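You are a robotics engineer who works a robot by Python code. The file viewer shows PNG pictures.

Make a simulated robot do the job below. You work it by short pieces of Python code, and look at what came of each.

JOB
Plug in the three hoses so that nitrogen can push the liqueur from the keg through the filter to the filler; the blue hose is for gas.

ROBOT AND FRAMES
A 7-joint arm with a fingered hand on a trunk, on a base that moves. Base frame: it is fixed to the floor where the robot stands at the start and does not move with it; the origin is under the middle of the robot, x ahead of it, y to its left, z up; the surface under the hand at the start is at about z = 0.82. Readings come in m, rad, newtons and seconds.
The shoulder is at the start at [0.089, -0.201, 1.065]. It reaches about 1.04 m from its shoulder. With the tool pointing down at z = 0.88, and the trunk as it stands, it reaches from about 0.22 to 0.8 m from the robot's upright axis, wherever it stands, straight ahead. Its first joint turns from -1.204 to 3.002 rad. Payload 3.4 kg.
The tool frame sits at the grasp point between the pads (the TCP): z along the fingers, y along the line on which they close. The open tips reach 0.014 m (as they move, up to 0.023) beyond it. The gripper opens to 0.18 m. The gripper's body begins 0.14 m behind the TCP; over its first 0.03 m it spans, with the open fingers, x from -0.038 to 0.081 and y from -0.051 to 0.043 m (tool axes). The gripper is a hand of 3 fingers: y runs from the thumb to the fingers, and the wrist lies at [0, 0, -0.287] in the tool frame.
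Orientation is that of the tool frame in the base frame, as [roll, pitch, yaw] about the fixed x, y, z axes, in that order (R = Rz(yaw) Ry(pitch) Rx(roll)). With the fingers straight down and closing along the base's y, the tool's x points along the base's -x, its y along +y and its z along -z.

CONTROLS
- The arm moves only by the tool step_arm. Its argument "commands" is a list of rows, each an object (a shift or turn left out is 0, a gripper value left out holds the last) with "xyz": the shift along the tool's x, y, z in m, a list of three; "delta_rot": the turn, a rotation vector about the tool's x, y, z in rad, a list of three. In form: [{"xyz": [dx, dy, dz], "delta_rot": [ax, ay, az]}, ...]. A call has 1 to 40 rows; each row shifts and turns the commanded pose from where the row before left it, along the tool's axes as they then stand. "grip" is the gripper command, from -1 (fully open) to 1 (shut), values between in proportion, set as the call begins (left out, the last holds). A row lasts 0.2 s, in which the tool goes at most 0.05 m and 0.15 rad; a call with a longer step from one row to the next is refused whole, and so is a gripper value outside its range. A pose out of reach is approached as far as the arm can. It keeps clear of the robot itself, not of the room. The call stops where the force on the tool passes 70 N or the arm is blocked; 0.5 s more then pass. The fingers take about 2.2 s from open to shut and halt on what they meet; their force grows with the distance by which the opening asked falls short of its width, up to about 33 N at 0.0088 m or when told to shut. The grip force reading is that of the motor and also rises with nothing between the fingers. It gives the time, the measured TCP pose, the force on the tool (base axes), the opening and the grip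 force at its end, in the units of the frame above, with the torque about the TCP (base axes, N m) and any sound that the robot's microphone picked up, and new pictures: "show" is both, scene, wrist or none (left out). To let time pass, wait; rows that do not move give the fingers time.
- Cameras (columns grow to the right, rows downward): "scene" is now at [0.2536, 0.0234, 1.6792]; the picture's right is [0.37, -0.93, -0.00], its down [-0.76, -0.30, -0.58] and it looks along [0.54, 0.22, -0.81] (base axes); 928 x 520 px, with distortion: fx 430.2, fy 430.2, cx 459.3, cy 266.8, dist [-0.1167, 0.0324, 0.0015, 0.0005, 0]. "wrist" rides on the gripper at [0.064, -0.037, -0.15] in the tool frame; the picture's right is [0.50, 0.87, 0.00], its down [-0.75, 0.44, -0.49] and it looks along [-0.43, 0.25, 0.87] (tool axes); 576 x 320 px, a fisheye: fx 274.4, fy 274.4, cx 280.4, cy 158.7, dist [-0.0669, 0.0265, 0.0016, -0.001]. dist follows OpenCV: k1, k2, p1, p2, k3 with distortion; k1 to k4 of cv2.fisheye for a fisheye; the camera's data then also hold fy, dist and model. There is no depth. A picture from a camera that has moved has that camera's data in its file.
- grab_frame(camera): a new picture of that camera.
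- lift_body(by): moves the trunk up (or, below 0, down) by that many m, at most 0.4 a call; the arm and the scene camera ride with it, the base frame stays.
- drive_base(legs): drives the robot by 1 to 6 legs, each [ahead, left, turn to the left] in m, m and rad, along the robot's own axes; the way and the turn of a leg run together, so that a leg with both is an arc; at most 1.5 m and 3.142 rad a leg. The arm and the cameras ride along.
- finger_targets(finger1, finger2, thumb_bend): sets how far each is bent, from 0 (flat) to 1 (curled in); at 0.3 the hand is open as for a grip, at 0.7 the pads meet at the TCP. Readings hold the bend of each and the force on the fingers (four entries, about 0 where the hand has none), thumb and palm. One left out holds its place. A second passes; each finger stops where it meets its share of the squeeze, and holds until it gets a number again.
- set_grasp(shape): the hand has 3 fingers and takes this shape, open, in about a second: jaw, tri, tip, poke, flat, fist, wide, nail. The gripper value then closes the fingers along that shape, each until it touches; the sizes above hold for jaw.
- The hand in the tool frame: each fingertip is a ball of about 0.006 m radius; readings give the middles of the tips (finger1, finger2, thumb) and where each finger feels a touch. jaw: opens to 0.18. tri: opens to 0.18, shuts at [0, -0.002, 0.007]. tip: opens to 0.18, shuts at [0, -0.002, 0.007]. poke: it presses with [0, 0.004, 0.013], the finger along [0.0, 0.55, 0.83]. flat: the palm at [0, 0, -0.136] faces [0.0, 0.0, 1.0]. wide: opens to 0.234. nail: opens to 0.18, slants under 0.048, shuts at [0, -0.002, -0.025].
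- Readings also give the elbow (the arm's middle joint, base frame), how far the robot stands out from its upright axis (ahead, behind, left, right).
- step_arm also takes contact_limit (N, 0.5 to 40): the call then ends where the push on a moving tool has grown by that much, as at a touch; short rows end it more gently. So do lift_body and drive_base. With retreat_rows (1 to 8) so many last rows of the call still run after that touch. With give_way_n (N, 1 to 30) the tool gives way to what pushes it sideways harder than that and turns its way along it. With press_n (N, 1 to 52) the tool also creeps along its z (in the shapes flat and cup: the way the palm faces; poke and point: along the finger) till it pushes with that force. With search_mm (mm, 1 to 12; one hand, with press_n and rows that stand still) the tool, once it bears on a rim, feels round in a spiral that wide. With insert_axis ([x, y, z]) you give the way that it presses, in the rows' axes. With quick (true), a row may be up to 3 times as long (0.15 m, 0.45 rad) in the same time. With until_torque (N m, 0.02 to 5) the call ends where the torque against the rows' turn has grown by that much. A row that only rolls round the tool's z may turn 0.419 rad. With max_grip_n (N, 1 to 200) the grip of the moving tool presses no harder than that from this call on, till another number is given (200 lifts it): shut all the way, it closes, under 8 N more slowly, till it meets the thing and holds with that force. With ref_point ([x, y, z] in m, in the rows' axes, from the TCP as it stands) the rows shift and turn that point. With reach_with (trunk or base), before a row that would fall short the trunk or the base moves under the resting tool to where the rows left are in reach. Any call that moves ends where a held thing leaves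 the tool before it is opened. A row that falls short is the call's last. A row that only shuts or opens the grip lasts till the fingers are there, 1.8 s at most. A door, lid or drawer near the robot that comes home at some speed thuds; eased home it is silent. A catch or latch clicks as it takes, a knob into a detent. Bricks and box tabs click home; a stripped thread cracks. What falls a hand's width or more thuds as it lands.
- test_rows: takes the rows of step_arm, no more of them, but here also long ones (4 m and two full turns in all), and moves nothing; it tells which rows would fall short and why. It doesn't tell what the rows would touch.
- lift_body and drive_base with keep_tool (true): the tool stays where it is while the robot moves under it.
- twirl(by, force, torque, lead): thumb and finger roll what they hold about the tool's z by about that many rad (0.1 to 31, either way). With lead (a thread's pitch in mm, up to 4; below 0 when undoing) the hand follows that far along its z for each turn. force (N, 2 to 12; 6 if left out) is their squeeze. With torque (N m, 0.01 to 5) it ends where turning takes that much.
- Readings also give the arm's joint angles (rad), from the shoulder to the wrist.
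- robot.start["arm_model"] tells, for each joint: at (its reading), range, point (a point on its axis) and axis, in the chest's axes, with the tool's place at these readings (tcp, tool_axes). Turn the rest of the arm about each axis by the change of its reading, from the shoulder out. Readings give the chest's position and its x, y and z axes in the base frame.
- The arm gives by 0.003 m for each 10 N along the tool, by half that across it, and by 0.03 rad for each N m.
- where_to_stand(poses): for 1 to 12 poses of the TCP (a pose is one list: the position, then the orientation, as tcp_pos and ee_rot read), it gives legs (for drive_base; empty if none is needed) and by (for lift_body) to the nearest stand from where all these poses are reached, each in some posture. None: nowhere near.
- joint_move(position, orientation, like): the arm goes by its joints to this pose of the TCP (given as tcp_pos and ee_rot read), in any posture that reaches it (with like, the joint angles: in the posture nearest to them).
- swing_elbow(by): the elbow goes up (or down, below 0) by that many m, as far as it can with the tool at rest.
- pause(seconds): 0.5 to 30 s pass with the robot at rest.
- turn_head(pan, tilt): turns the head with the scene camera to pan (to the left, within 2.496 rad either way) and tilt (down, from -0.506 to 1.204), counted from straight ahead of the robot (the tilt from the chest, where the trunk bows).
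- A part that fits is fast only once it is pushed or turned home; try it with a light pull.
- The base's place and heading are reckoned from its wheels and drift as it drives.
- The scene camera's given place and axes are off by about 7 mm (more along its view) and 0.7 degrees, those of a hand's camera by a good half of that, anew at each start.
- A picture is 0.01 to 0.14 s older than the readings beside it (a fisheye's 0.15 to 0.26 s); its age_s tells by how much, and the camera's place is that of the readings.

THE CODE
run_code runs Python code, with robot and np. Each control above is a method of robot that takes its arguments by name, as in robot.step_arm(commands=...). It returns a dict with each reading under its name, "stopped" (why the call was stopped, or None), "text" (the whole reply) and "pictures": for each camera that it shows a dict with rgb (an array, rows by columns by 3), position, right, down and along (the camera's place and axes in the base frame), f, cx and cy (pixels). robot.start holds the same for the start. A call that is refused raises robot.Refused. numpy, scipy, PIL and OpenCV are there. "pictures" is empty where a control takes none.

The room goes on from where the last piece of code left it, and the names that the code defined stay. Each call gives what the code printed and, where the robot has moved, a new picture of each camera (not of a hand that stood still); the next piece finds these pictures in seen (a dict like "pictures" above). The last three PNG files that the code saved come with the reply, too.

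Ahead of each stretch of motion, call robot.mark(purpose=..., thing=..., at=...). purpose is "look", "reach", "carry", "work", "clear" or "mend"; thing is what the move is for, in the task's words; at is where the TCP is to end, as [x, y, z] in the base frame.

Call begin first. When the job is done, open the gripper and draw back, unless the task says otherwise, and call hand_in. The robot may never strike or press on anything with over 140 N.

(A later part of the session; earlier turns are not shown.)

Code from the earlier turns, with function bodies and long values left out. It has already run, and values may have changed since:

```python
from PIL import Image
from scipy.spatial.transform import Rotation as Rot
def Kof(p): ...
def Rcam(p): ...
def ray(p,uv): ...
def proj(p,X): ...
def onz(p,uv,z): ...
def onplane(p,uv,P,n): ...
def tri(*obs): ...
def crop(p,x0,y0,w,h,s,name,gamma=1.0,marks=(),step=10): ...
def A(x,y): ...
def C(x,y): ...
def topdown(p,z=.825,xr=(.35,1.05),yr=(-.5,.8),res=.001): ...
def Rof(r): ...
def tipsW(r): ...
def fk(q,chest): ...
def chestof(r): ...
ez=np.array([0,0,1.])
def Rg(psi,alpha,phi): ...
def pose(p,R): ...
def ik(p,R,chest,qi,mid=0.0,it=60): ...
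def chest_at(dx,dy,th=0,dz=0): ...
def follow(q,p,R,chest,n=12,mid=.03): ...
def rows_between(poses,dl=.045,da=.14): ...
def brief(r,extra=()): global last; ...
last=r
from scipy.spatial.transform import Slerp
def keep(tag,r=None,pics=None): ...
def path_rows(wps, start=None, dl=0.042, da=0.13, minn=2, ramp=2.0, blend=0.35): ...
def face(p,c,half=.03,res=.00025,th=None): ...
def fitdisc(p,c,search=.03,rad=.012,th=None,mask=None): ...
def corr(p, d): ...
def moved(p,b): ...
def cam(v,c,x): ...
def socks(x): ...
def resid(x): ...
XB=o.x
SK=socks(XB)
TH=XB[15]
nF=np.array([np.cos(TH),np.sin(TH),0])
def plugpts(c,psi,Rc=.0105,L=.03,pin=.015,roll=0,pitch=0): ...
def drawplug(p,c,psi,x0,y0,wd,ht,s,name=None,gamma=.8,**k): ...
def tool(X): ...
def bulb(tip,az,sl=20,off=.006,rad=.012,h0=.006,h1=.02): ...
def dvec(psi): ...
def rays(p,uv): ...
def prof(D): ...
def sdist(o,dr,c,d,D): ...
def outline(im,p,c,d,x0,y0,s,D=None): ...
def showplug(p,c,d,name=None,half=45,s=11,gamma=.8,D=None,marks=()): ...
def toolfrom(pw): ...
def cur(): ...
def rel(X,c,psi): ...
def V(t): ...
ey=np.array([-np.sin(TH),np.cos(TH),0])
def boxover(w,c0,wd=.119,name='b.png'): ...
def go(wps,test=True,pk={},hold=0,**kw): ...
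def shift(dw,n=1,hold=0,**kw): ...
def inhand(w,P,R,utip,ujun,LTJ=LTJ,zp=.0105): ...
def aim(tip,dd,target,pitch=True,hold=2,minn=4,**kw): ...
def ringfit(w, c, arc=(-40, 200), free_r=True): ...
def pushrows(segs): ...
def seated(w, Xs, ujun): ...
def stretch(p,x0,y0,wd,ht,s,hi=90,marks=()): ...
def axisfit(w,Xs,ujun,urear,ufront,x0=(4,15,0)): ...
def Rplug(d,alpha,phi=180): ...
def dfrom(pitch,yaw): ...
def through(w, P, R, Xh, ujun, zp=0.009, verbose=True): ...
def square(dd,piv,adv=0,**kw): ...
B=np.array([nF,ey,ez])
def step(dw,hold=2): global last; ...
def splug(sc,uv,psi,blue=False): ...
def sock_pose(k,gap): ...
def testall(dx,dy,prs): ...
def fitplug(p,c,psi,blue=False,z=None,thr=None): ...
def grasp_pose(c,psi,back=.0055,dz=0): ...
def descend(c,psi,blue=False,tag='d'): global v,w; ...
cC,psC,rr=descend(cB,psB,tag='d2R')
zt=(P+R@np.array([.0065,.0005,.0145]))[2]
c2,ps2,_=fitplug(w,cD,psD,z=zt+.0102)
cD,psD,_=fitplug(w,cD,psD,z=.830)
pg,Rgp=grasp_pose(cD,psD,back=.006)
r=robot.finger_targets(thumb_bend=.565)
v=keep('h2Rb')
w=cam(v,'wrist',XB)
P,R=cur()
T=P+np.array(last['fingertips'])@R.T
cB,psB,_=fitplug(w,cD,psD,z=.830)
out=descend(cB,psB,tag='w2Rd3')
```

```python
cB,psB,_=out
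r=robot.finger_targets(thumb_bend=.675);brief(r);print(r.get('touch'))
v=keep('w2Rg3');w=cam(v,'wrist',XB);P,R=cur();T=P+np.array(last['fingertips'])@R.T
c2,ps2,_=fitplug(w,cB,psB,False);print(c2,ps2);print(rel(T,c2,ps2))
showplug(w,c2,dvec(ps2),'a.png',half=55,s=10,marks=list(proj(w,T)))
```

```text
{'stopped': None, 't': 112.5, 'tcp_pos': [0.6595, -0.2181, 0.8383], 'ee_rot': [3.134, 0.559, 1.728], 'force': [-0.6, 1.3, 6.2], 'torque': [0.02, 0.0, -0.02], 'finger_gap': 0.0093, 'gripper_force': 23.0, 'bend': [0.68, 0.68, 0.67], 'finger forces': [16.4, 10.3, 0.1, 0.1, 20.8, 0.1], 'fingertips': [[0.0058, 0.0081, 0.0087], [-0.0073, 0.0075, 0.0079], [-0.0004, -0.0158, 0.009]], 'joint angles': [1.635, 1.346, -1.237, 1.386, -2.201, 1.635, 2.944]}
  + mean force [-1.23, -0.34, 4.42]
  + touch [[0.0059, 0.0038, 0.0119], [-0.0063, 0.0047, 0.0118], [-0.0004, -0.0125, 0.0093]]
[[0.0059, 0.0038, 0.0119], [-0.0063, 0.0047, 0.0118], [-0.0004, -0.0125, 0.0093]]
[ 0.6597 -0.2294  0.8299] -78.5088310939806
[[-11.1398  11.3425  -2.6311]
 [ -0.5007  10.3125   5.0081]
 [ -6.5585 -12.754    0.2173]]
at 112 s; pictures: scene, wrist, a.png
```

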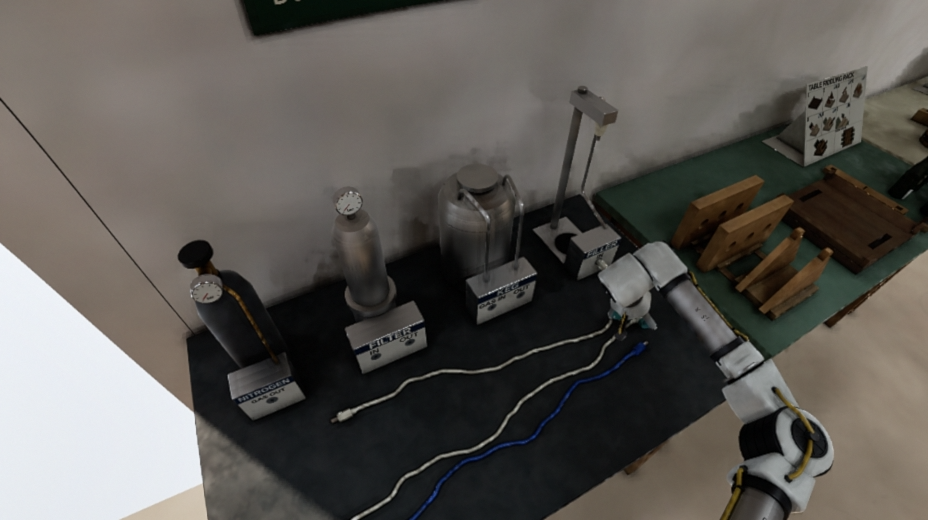

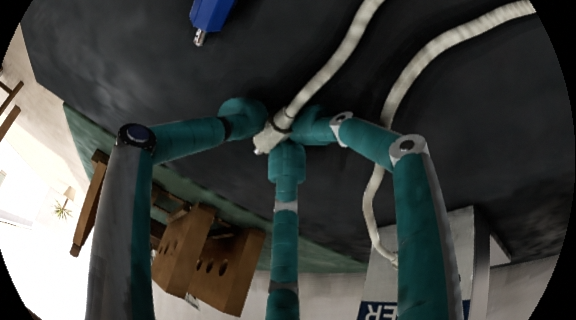

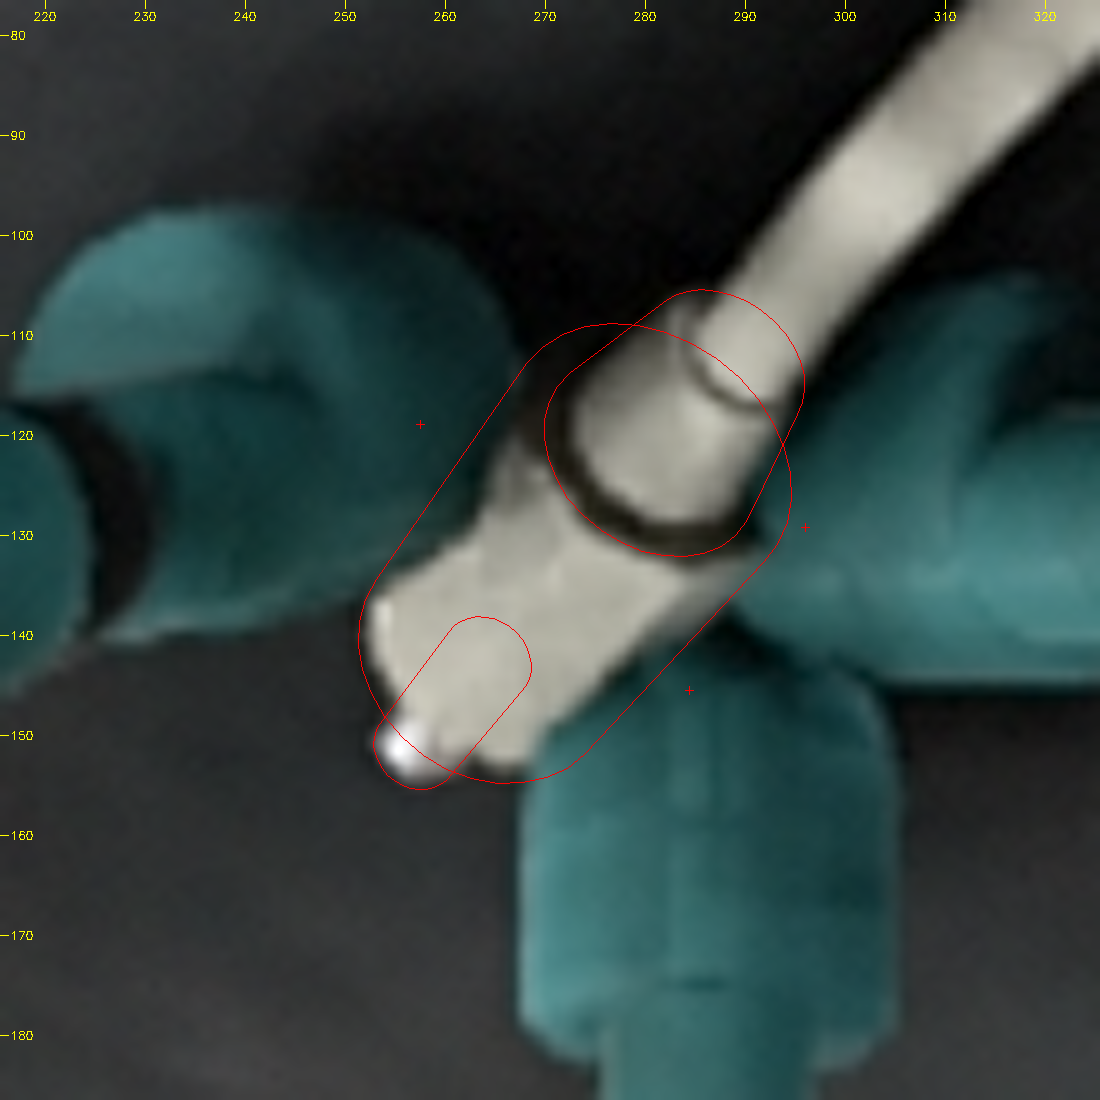

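```python
P,R=cur()
tipT=(c2+dvec(ps2)*.029-P)@R; dT=dvec(ps2)@R; print(tipT,dT)
def goal(k,gap,tipT,dT,R):
    # tool pose that holds the plug square, its tip 'gap' before socket k
    d=R@dT;yaw=TH-np.arctan2(d[1],d[0]);Q=Rot.from_rotvec(ez*yaw).as_matrix();Rn=Q@R
    return SK[k]-nF*gap-Rn@tipT,Rn
pgoal,Rgoal=goal('Kout',.017,tipT,dT,R);print(pgoal)
robot.mark(purpose="carry",thing="white hose plug to KEG OUT",at=[float(x) for x in pgoal])
r=go([(P+[0,0,.028],R)],pk=dict(dl=.008,ramp=1.5))
if r and r['stopped'] is None and r['gripper_force']>15 and r['finger_gap']>.006:
    P1,R1=cur();Rm=Slerp([0,1],Rot.from_matrix([R1,Rgoal]))(.45).as_matrix()
    r=go([(np.array([.675,-.10,.888]),Rm),(pgoal-nF*.03+[0,0,.004],Rgoal),(pgoal,Rgoal)],pk=dict(da=.11),hold=2)
    v=keep('w2Rs');w=cam(v,'wrist',XB)
    Image.fromarray(crop(w,200,85,110,100,10,None,.8)).save('a.png')
```

```text
[-0.0299 -0.0018  0.0279] [-0.8462  0.0345  0.5317]
[0.7626 0.0232 0.8806]
{'stopped': None, 't': 114.1, 'tcp_pos': [0.6596, -0.2188, 0.8627], 'ee_rot': [3.135, 0.561, 1.731], 'force': [-0.3, -0.1, -0.5], 'torque': [0.02, -0.02, 0.02], 'finger_gap': 0.0099, 'gripper_force': 20.6, 'bend': [0.68, 0.68, 0.67], 'finger forces': [8.6, 11.1, 0.1, 0.0, 20.0, 0.0], 'fingertips': [[0.0072, 0.0083, 0.01], [-0.0073, 0.0075, 0.0079], [0.0004, -0.0167, 0.0082]], 'joint angles': [1.67, 1.344, -1.211, 1.389, -2.208, 1.689, 2.913]}
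  + touch [[0.0066, 0.0032, 0.0102], [-0.0068, 0.0038, 0.0124], [-0.0005, -0.0127, 0.0087]]
  + joints allow a turn about the tool's z of [0.0, -5.934]
rows 6 err mm [-0.9658 -0.928  -2.9924] deg [-0.0387  0.1427 -0.1339]
{'stopped': None, 't': 117.7, 'tcp_pos': [0.765, 0.0232, 0.8818], 'ee_rot': [3.133, 0.555, 3.124], 'force': [-0.3, 0.0, -0.6], 'torque': [0.0, 0.01, 0.02], 'finger_gap': 0.0099, 'gripper_force': 20.2, 'bend': [0.68, 0.68, 0.67], 'finger forces': [8.7, 11.2, 0.0, 0.0, 19.9, 0.1], 'fingertips': [[0.0072, 0.0083, 0.01], [-0.0073, 0.0075, 0.0079], [0.0004, -0.0167, 0.0082]], 'joint angles': [1.641, 1.321, -1.203, 1.595, -1.756, 1.253, 1.857]}
  + mean force [0.4, -0.37, -0.11]
  + touch [[0.0073, 0.0039, 0.0099], [-0.0066, 0.0038, 0.0128], [-0.0002, -0.0127, 0.0092]]
  + joints allow a turn about the tool's z of [1.047, -4.712]
rows 16 err mm [ 2.3694 -0.0483  1.2305] deg [-0.045   0.3291 -0.254 ]
at 118 s; pictures: scene, wrist, a.png
```

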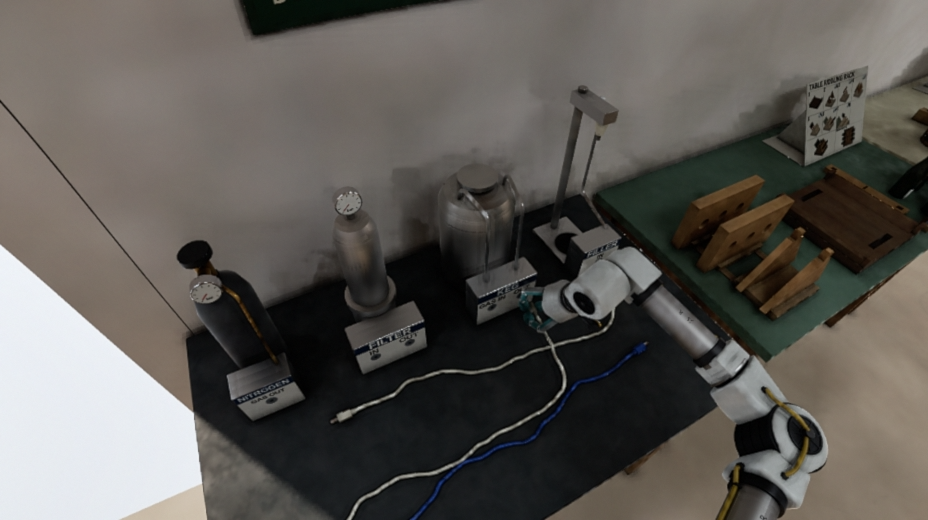

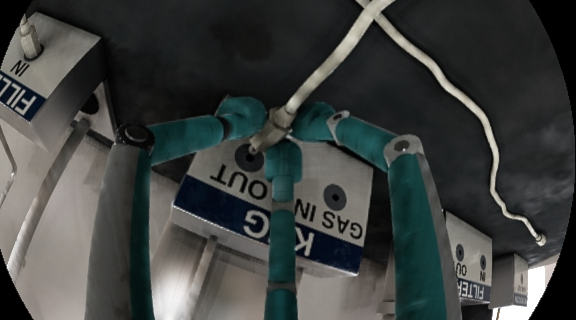

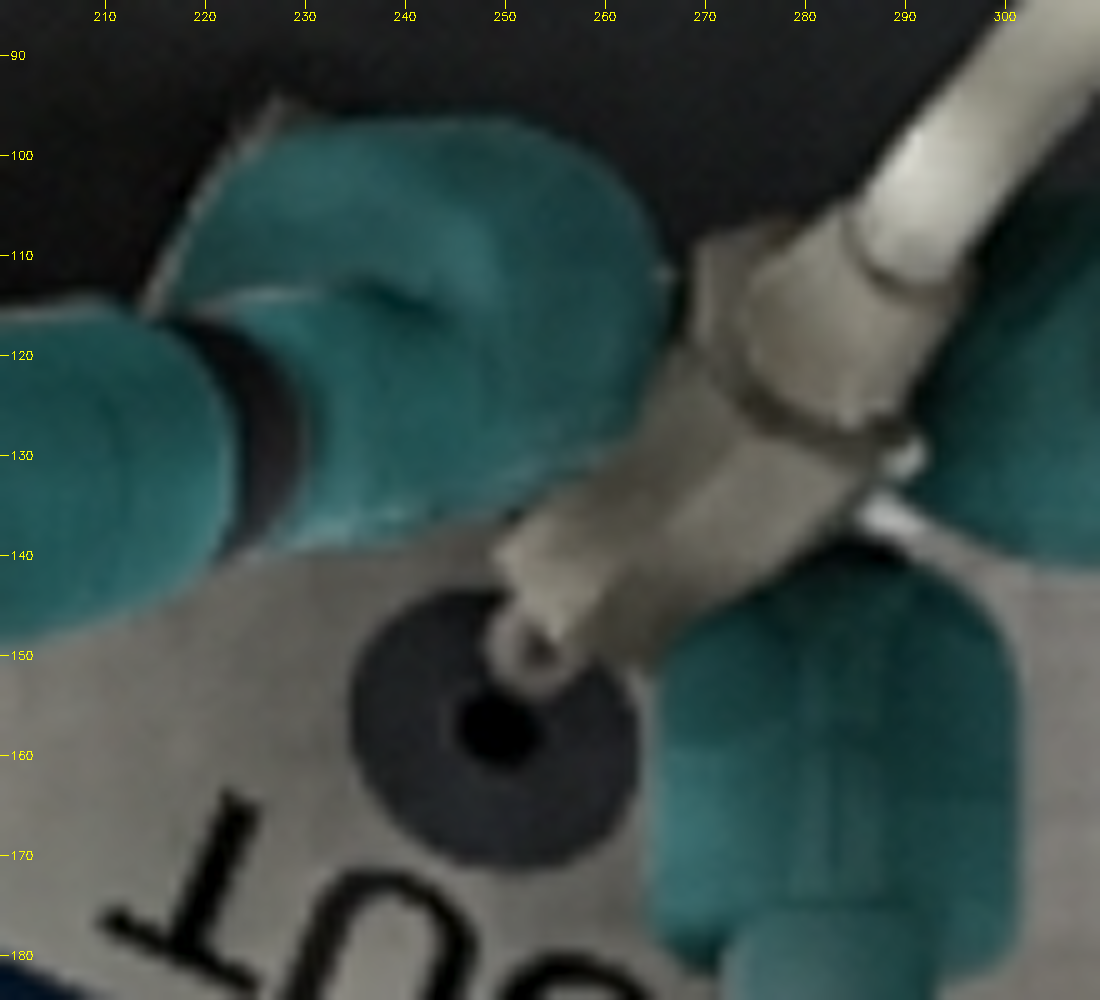

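```python
P,R=cur()
tip,dd=inhand(w,P,R,(253.2,149.4),(290,107.8))
Xh=onplane(w,(249.3,157.4),SK['Kout'],nF);Xh=ringfit(w,Xh);print(Xh,SK['Kout'])
Xi=onplane(w,(336,196),SK['Kin'],nF);Xi=ringfit(w,Xi,arc=(-180,180));print(Xi,SK['Kin'],np.linalg.norm(Xi-Xh))
print('tip-hole',B@(tip-Xh)*1e3)
sc=cam(v,'scene',XB);print(proj(sc,[tip,Xh,tip-dd*.054]))
Image.fromarray(crop(sc,490,270,80,80,12,None,.8,marks=list(proj(sc,[tip,Xh,tip-dd*.054])))).save('b.png')
Image.fromarray(outline(crop(w,220,85,100,100,10,None,.8,marks=[proj(w,Xh)]),w,tip-dd*.029,dd,220,85,10)).save('a.png')
```

```text
tipT [-0.029  -0.0054  0.0261] pinch [ 0.     -0.0046  0.0105] tip-pinch 0.0329 yaw -3.5 pitch 3.3
ring [ 0.1037  0.1144 11.9373] 39 inl 37 px [249.1321 157.4641]
[0.8199 0.019  0.8735] [0.8198 0.0216 0.8728]
ring [ 0.8804  1.3672 12.0776] 60 inl 42 px [334.9055 197.0319]
[0.8178 0.0989 0.8733] [0.8178 0.1015 0.8728] 0.07991176767749192
tip-hole [-15.3295  -1.498    1.2378]
[[525.3112 297.7176]
 [521.2807 293.7333]
 [536.5136 315.508 ]]
at 118 s; pictures: b.png, a.png
```

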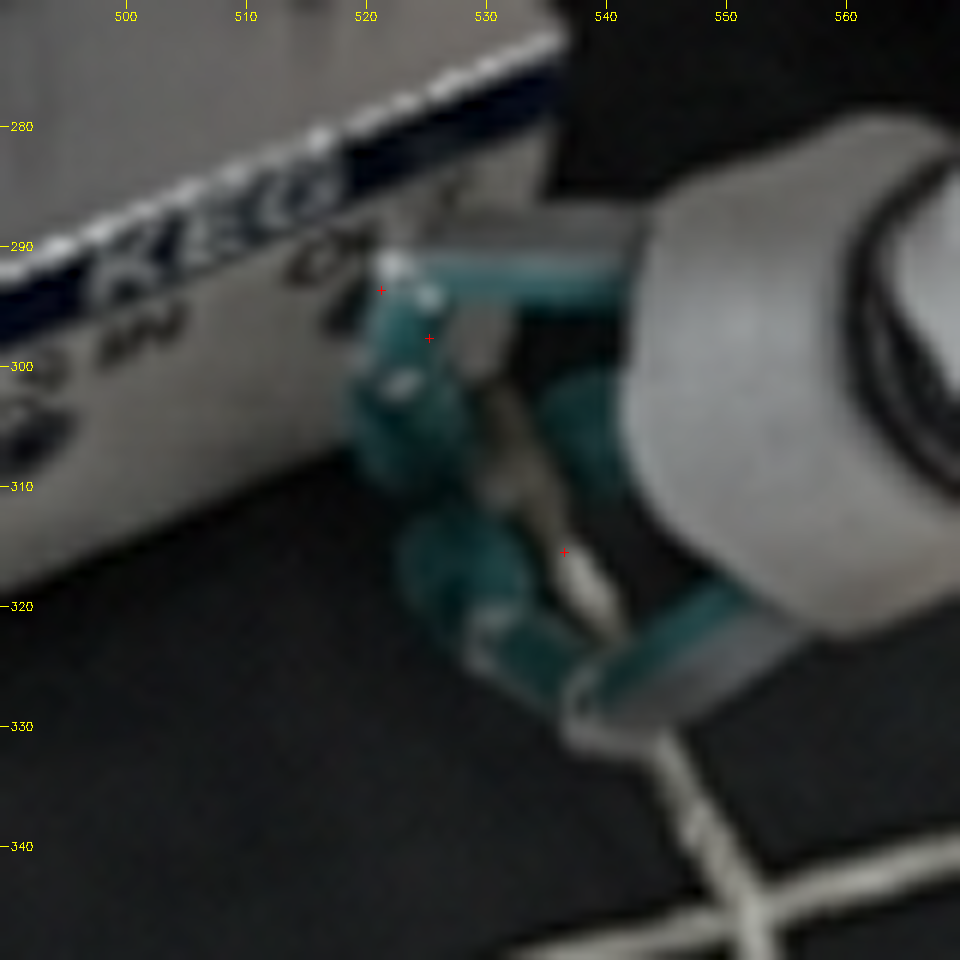

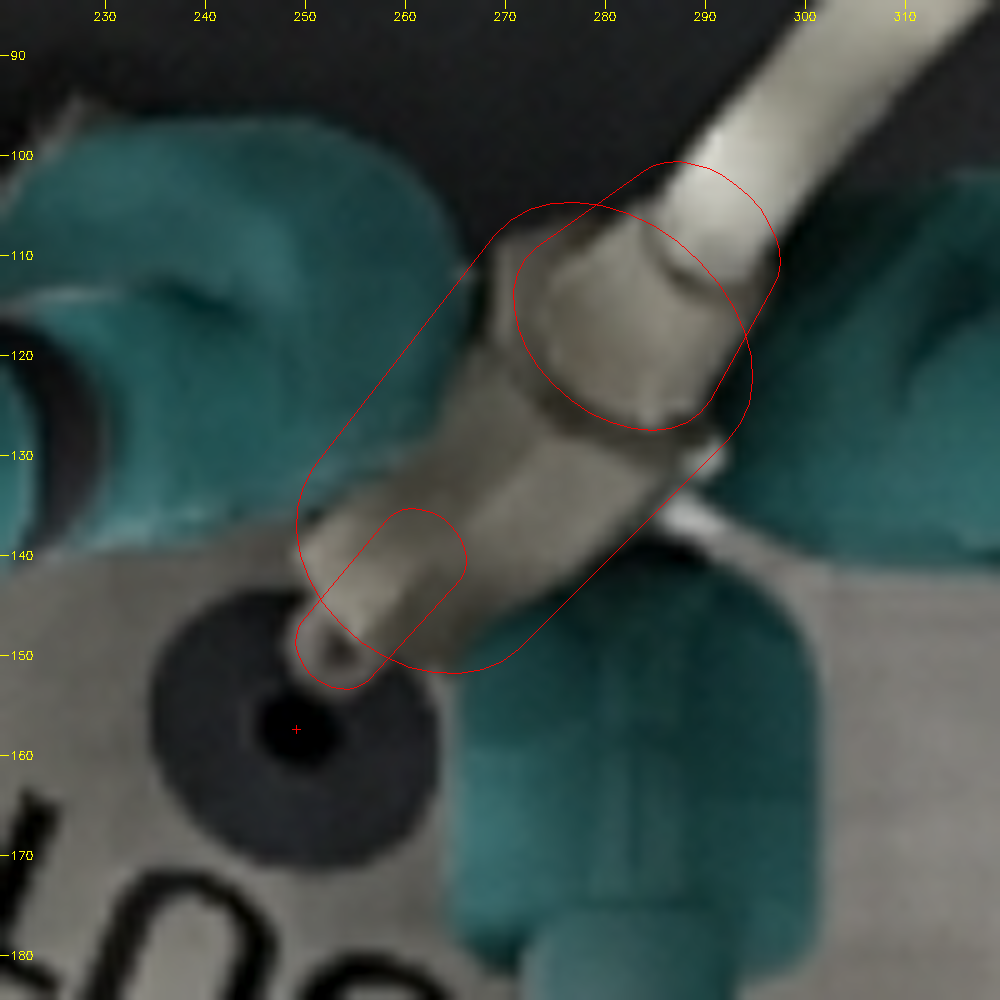

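```python
robot.mark(purpose="work",thing="white hose plug into KEG OUT",at=[float(x) for x in P+nF*.030])
dd0=dvec(np.degrees(TH)-2.8)*np.cos(np.radians(3.3))+ez*np.sin(np.radians(3.3))
r=aim(tip,dd0,Xh-nF*.003,hold=3)
v=keep('w2Rs2');w=cam(v,'wrist',XB);P,R=cur()
Xh2=ringfit(w,Xh);print(B@(Xh2-Xh)*1e3)
Image.fromarray(crop(w,220,85,100,100,10,None,.8,marks=[proj(w,Xh2)])).save('a.png')
```

```text
{'stopped': None, 't': 119.5, 'tcp_pos': [0.7783, 0.0225, 0.8847], 'ee_rot': [3.137, 0.499, -3.115], 'force': [0.5, 0.1, -0.4], 'torque': [0.02, -0.02, -0.03], 'finger_gap': 0.01, 'gripper_force': 19.8, 'bend': [0.68, 0.68, 0.67], 'finger forces': [8.8, 11.1, 0.0, 0.0, 20.0, 0.0], 'fingertips': [[0.0079, 0.0083, 0.0104], [-0.0073, 0.0075, 0.0079], [0.0004, -0.0167, 0.0082]], 'joint angles': [1.662, 1.255, -1.197, 1.487, -1.728, 1.323, 1.759]}
  + mean force [-0.04, -0.04, -0.39]
  + touch [[0.0074, 0.0037, 0.0099], [-0.0075, 0.0045, 0.0127], [0.0001, -0.0135, 0.0093]]
  + joints allow a turn about the tool's z of [1.222, -4.712]
rows 4 err mm [-0.5465 -0.3031  1.945 ] deg [-0.2313 -0.2706 -0.536 ]
ring [ 0.5149 -1.3695 11.7875] 40 inl 30 px [253.6376 151.3117]
[ 0.     -0.5149 -1.3695]
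at 120 s; pictures: scene, wrist, a.png
```

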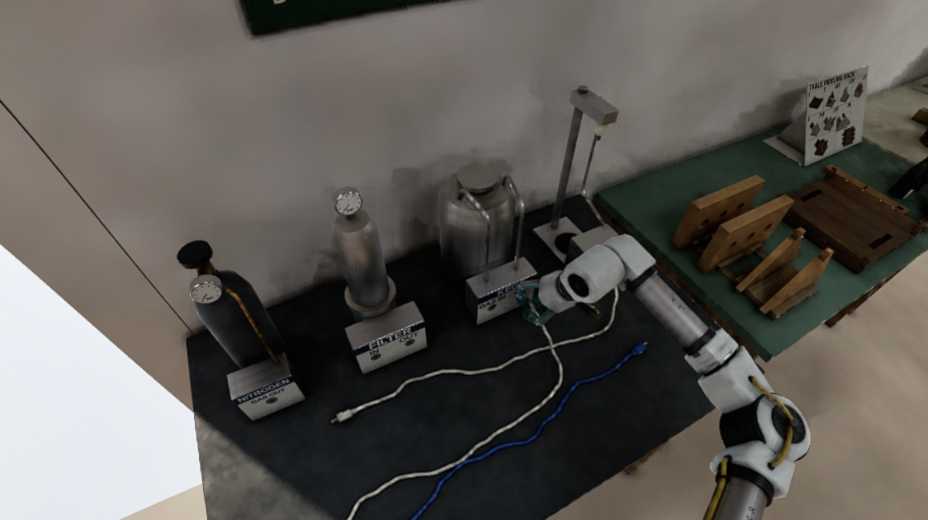

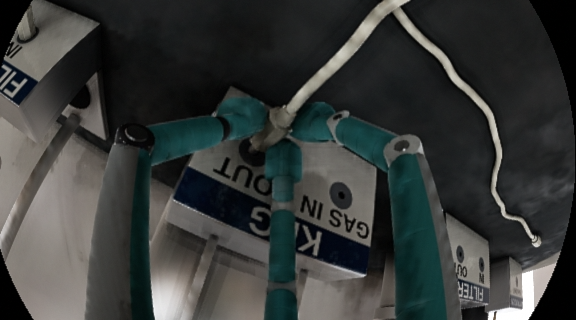

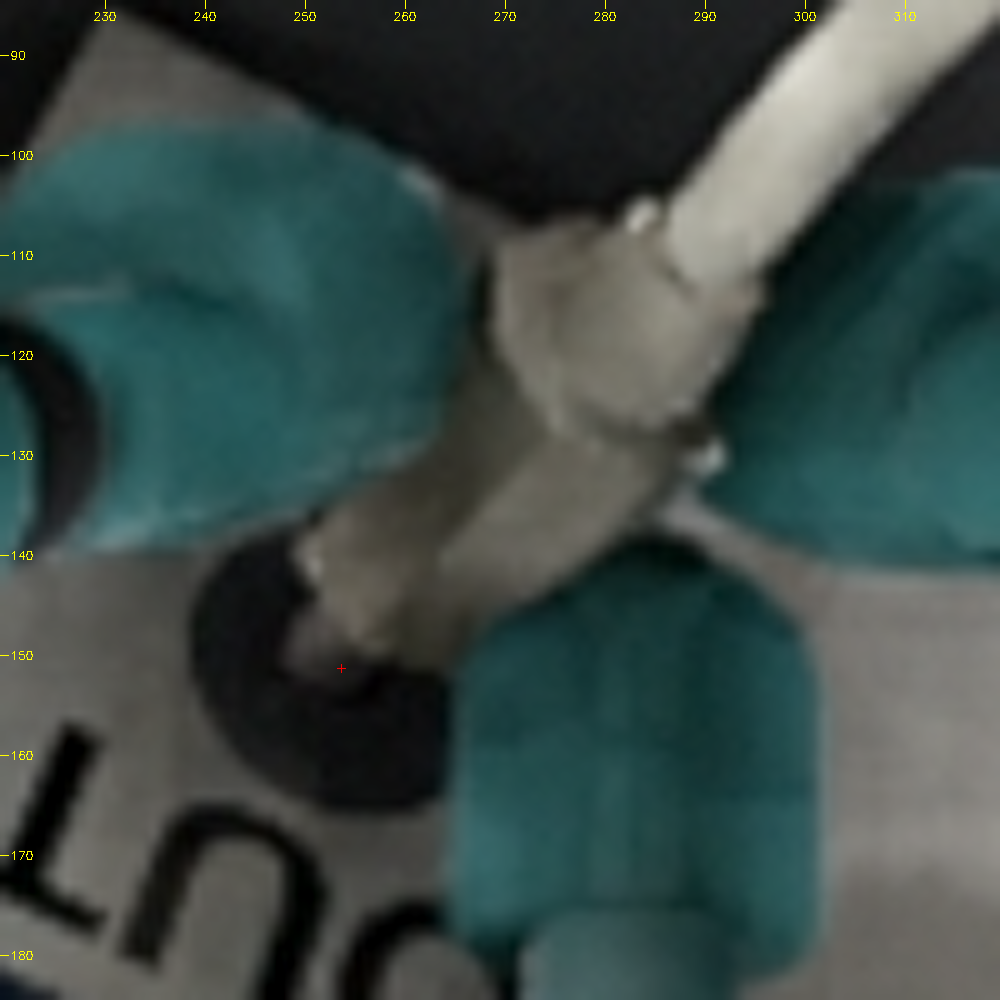

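```python
tip,dd=inhand(w,P,R,(252.7,149.2),(290,107.6))
Xi2=ringfit(w,Xi,arc=(-180,180));print('other ring ->',B@(Xi2-Xi)*1e3)
print('tip-hole',B@(tip-Xh2)*1e3)
Image.fromarray(stretch(w,232,130,45,45,22,hi=90,marks=[proj(w,Xh2),proj(w,tip)])).save('a.png')
```

```text
tipT [-0.0289 -0.0058  0.026 ] pinch [ 0.     -0.0048  0.0105] tip-pinch 0.0328 yaw -1.4 pitch 0.3
ring [ 0.2745 -1.3306 11.9418] 60 inl 46 px [340.8894 195.0503]
other ring -> [ 0.     -0.2745 -1.3306]
tip-hole [-2.4934 -1.6745  0.4451]
at 120 s; pictures: a.png
```

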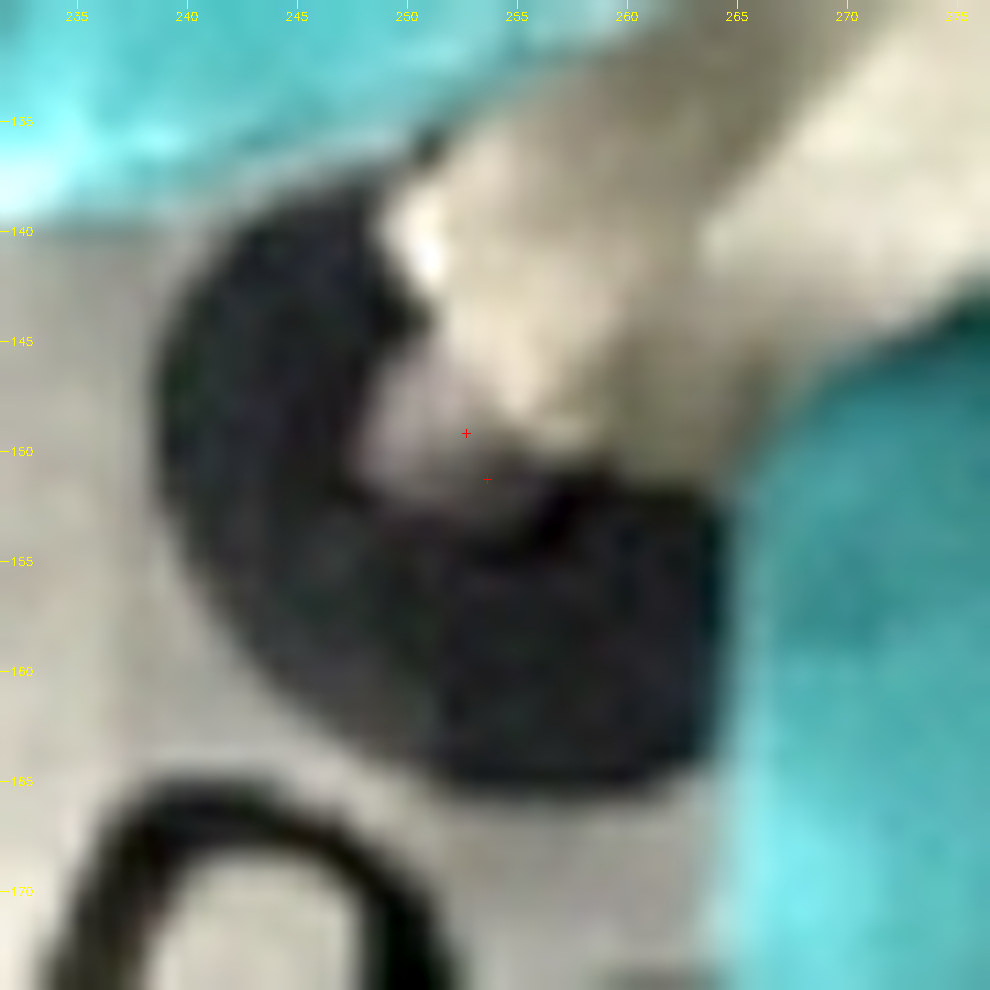

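```python
Pa=np.array(last['tcp_pos'])
r=robot.step_arm(commands=pushrows([(ey*.0016-ez*.0003+nF*.0005,1),(nF*.0065,4)])+[{'xyz':[0,0,0]}]*3,contact_limit=4);brief(r)
print('pos',B@(np.array(r['tcp_pos'])-Pa)*1e3,'F',B@np.array(r.get('mean force',r['force'])))
v=keep('w2Rs3');w=cam(v,'wrist',XB);P,R=cur()
Xh3=ringfit(w,Xh2);Xi3=ringfit(w,Xi2,arc=(-180,180));print(B@(Xh3-Xh2)*1e3,B@(Xi3-Xi2)*1e3)
Image.fromarray(crop(w,220,85,100,100,10,None,.8,marks=[proj(w,Xh3)])).save('a.png')
```

```text
{'stopped': None, 't': 121.3, 'tcp_pos': [0.7857, 0.0238, 0.8815], 'ee_rot': [3.137, 0.499, -3.113], 'force': [-0.6, 1.5, 0.7], 'torque': [0.02, -0.08, 0.03], 'finger_gap': 0.01, 'gripper_force': 18.2, 'bend': [0.69, 0.7, 0.65], 'finger forces': [8.2, 10.9, 0.0, 0.1, 17.4, 0.0], 'fingertips': [[0.009, 0.004, 0.0072], [-0.005, 0.0052, 0.007], [0.0007, -0.0187, 0.0081]], 'joint angles': [1.662, 1.236, -1.197, 1.464, -1.733, 1.319, 1.752]}
  + mean force [0.21, 0.35, 0.08]
  + touch [[0.0077, -0.0001, 0.0058], [-0.005, 0.001, 0.0128], [-0.0005, -0.0171, 0.0074]]
  + joints allow a turn about the tool's z of [1.222, -4.712]
pos [ 7.4312  1.1077 -3.2   ] F [0.219  0.3444 0.08  ]
ring [-2.3072  0.8901 12.4511] 38 inl 24 px [257.0275 145.9414]
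ring [-2.0205  1.212  12.0691] 60 inl 50 px [345.9879 191.8156]
[0.     2.3072 0.8901] [0.     2.0205 1.212 ]
at 121 s; pictures: scene, wrist, a.png
```

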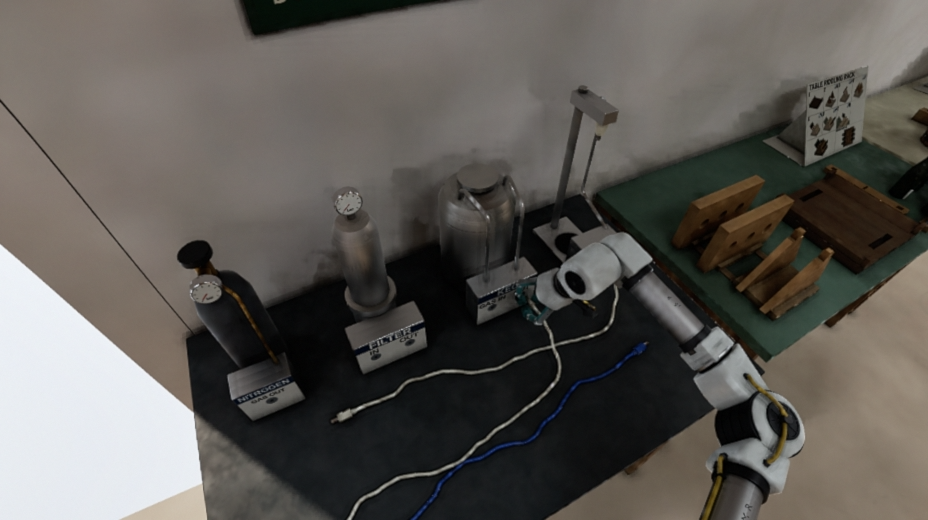

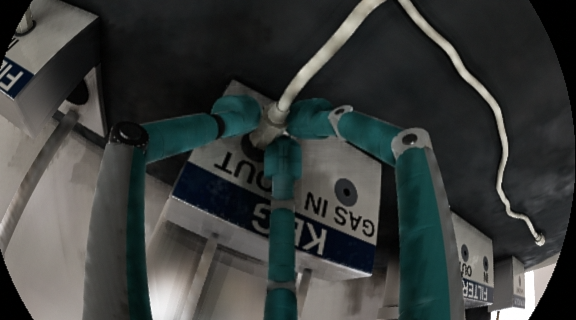

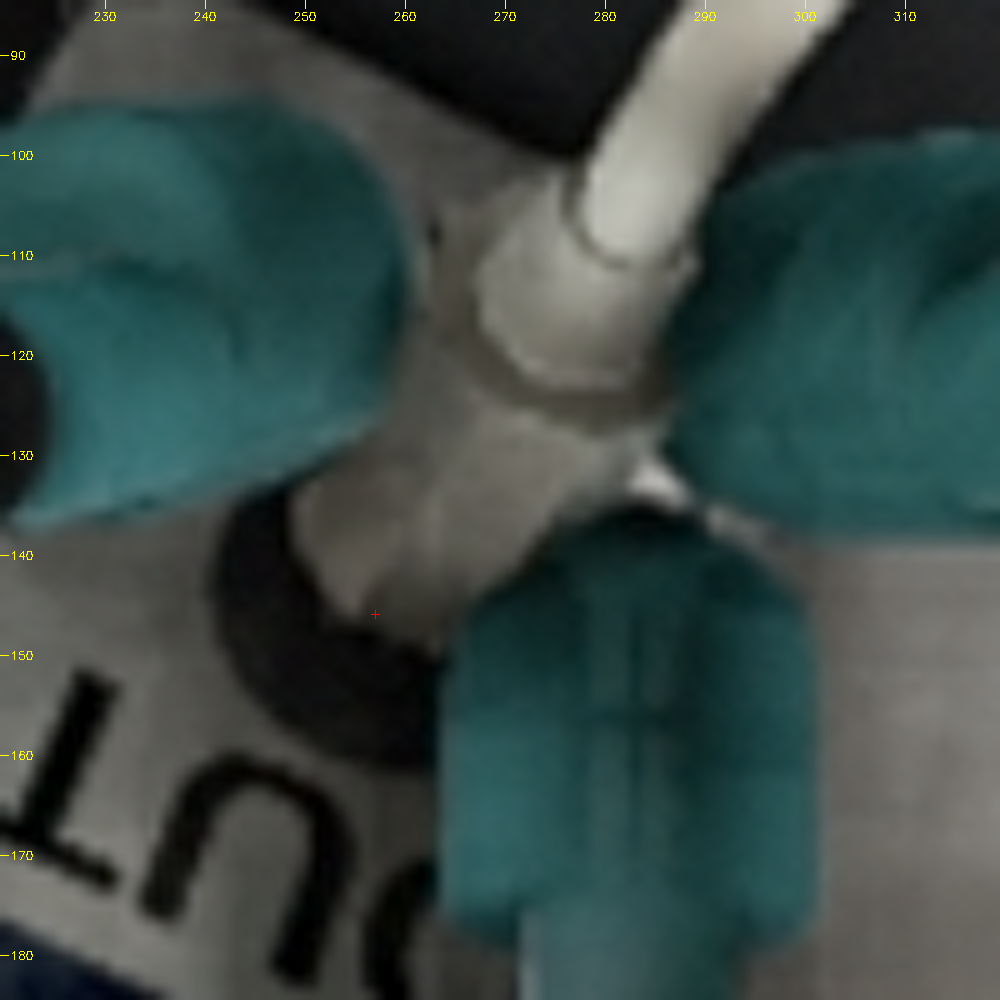

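```python
for zp in (.008,.0095,.0105): through(w,P,R,Xh3,(283.2,105.3),zp=zp)
print(last['torque'],B@np.array(last['torque']))
d3,pin3,J3=through(w,P,R,Xh3,(283.2,105.3),zp=.009)
print('tool yaw',np.degrees(np.arctan2(-R[1,0],-R[0,0])-TH))
Image.fromarray(outline(crop(w,230,85,80,80,13,None,.8,marks=[proj(w,Xh3)]),w,J3+d3*.025,d3,230,85,13)).save('a.png')
sc=cam(v,'scene',XB)
Image.fromarray(crop(sc,490,270,80,80,12,None,.8,marks=list(proj(sc,[Xh3,J3])))).save('b.png')
```

```text
pinch [ 0.     -0.0071  0.008 ] depth mm 2.9 yaw 5.3 pitch -4.3 pinch-hole 28.6
pinch [ 0.     -0.0069  0.0095] depth mm 5.4 yaw 4.9 pitch -1.7 pinch-hole 27.7
pinch [ 0.     -0.0067  0.0105] depth mm 6.9 yaw 4.6 pitch 0.1 pinch-hole 27.2
[0.02, -0.08, 0.03] [ 0.0179 -0.0805  0.03  ]
pinch [ 0.    -0.007  0.009] depth mm 4.6 yaw 5.1 pitch -2.6 pinch-hole 28.0
tool yaw 0.2902771185557834
at 121 s; pictures: a.png, b.png
```

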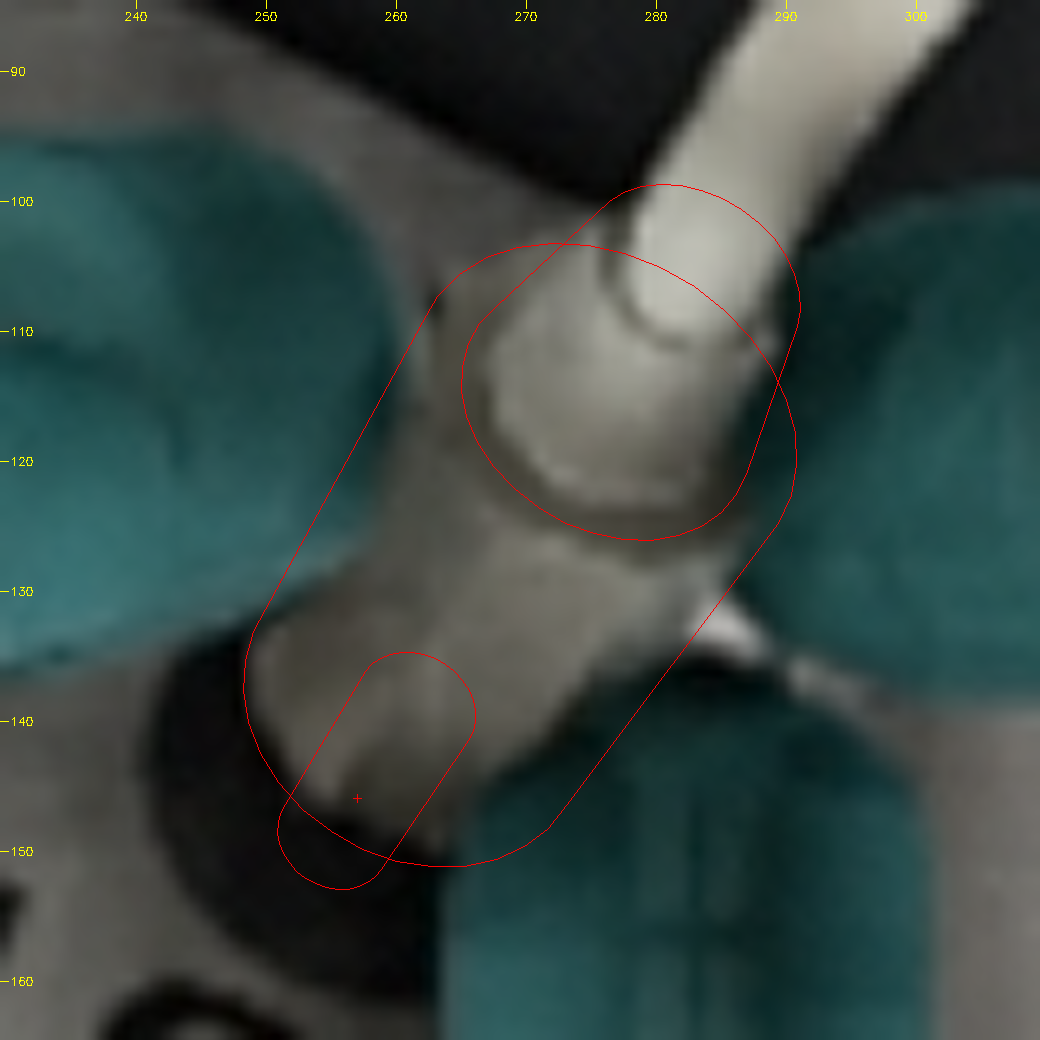

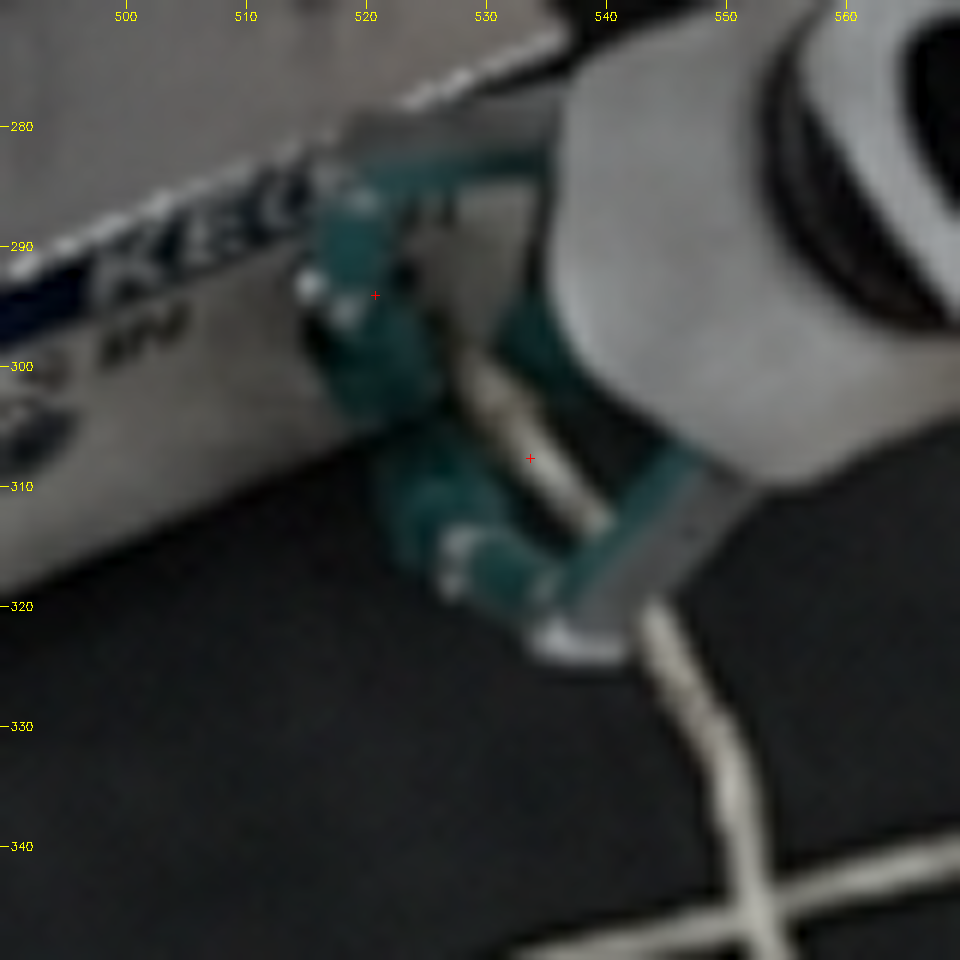

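```python
d3,pin3,J3=through(w,P,R,Xh3,(283.2,105.3),zp=.0088)
r=square(d3,Xh3+nF*.002,adv=.001,hold=3,pk=dict(minn=3,da=.05))
print('F',B@np.array(r.get('mean force',r['force'])),'T',B@np.array(r['torque']))
v=keep('w2Rs4');w=cam(v,'wrist',XB);P,R=cur()
Xh4=ringfit(w,Xh3);Xi4=ringfit(w,Xi3,arc=(-180,180));print(B@(Xh4-Xh3)*1e3,B@(Xi4-Xi3)*1e3)
Image.fromarray(crop(w,220,85,100,100,10,None,.8,marks=[proj(w,Xh4)])).save('a.png')
```

```text
pinch [ 0.     -0.007   0.0088] depth mm 4.3 yaw 5.1 pitch -2.9 pinch-hole 28.1
{'stopped': None, 't': 123.1, 'tcp_pos': [0.7866, 0.0273, 0.8794], 'ee_rot': [3.132, 0.546, 3.086], 'force': [-1.0, 0.0, 0.1], 'torque': [0.02, -0.04, 0.01], 'finger_gap': 0.0099, 'gripper_force': 16.5, 'bend': [0.69, 0.7, 0.65], 'finger forces': [8.1, 9.5, 0.1, 0.0, 16.2, 0.1], 'fingertips': [[0.0092, 0.0019, 0.0076], [-0.004, 0.0042, 0.0068], [0.0003, -0.0215, 0.0081]], 'joint angles': [1.648, 1.257, -1.199, 1.538, -1.796, 1.279, 1.897]}
  + mean force [-0.77, 0.65, 0.11]
  + touch [[0.0081, -0.001, 0.0074], [-0.0047, 0.0008, 0.0136], [0.002, -0.017, 0.0073]]
  + joints allow a turn about the tool's z of [1.047, -4.887]
rows 4 err mm [-1.9293 -0.2082 -1.0455] deg [0.0681 0.2989 0.2502]
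F [-0.7529  0.6697  0.11  ] T [ 0.019  -0.0405  0.01  ]
ring [ 1.5826 -0.1372 11.9805] 32 inl 26 px [255.3849 146.4341]
ring [ 1.4863 -0.4272 12.0053] 58 inl 56 px [350.6022 189.4397]
[ 0.     -1.5826 -0.1372] [ 0.     -1.4863 -0.4272]
at 123 s; pictures: scene, wrist, a.png
```

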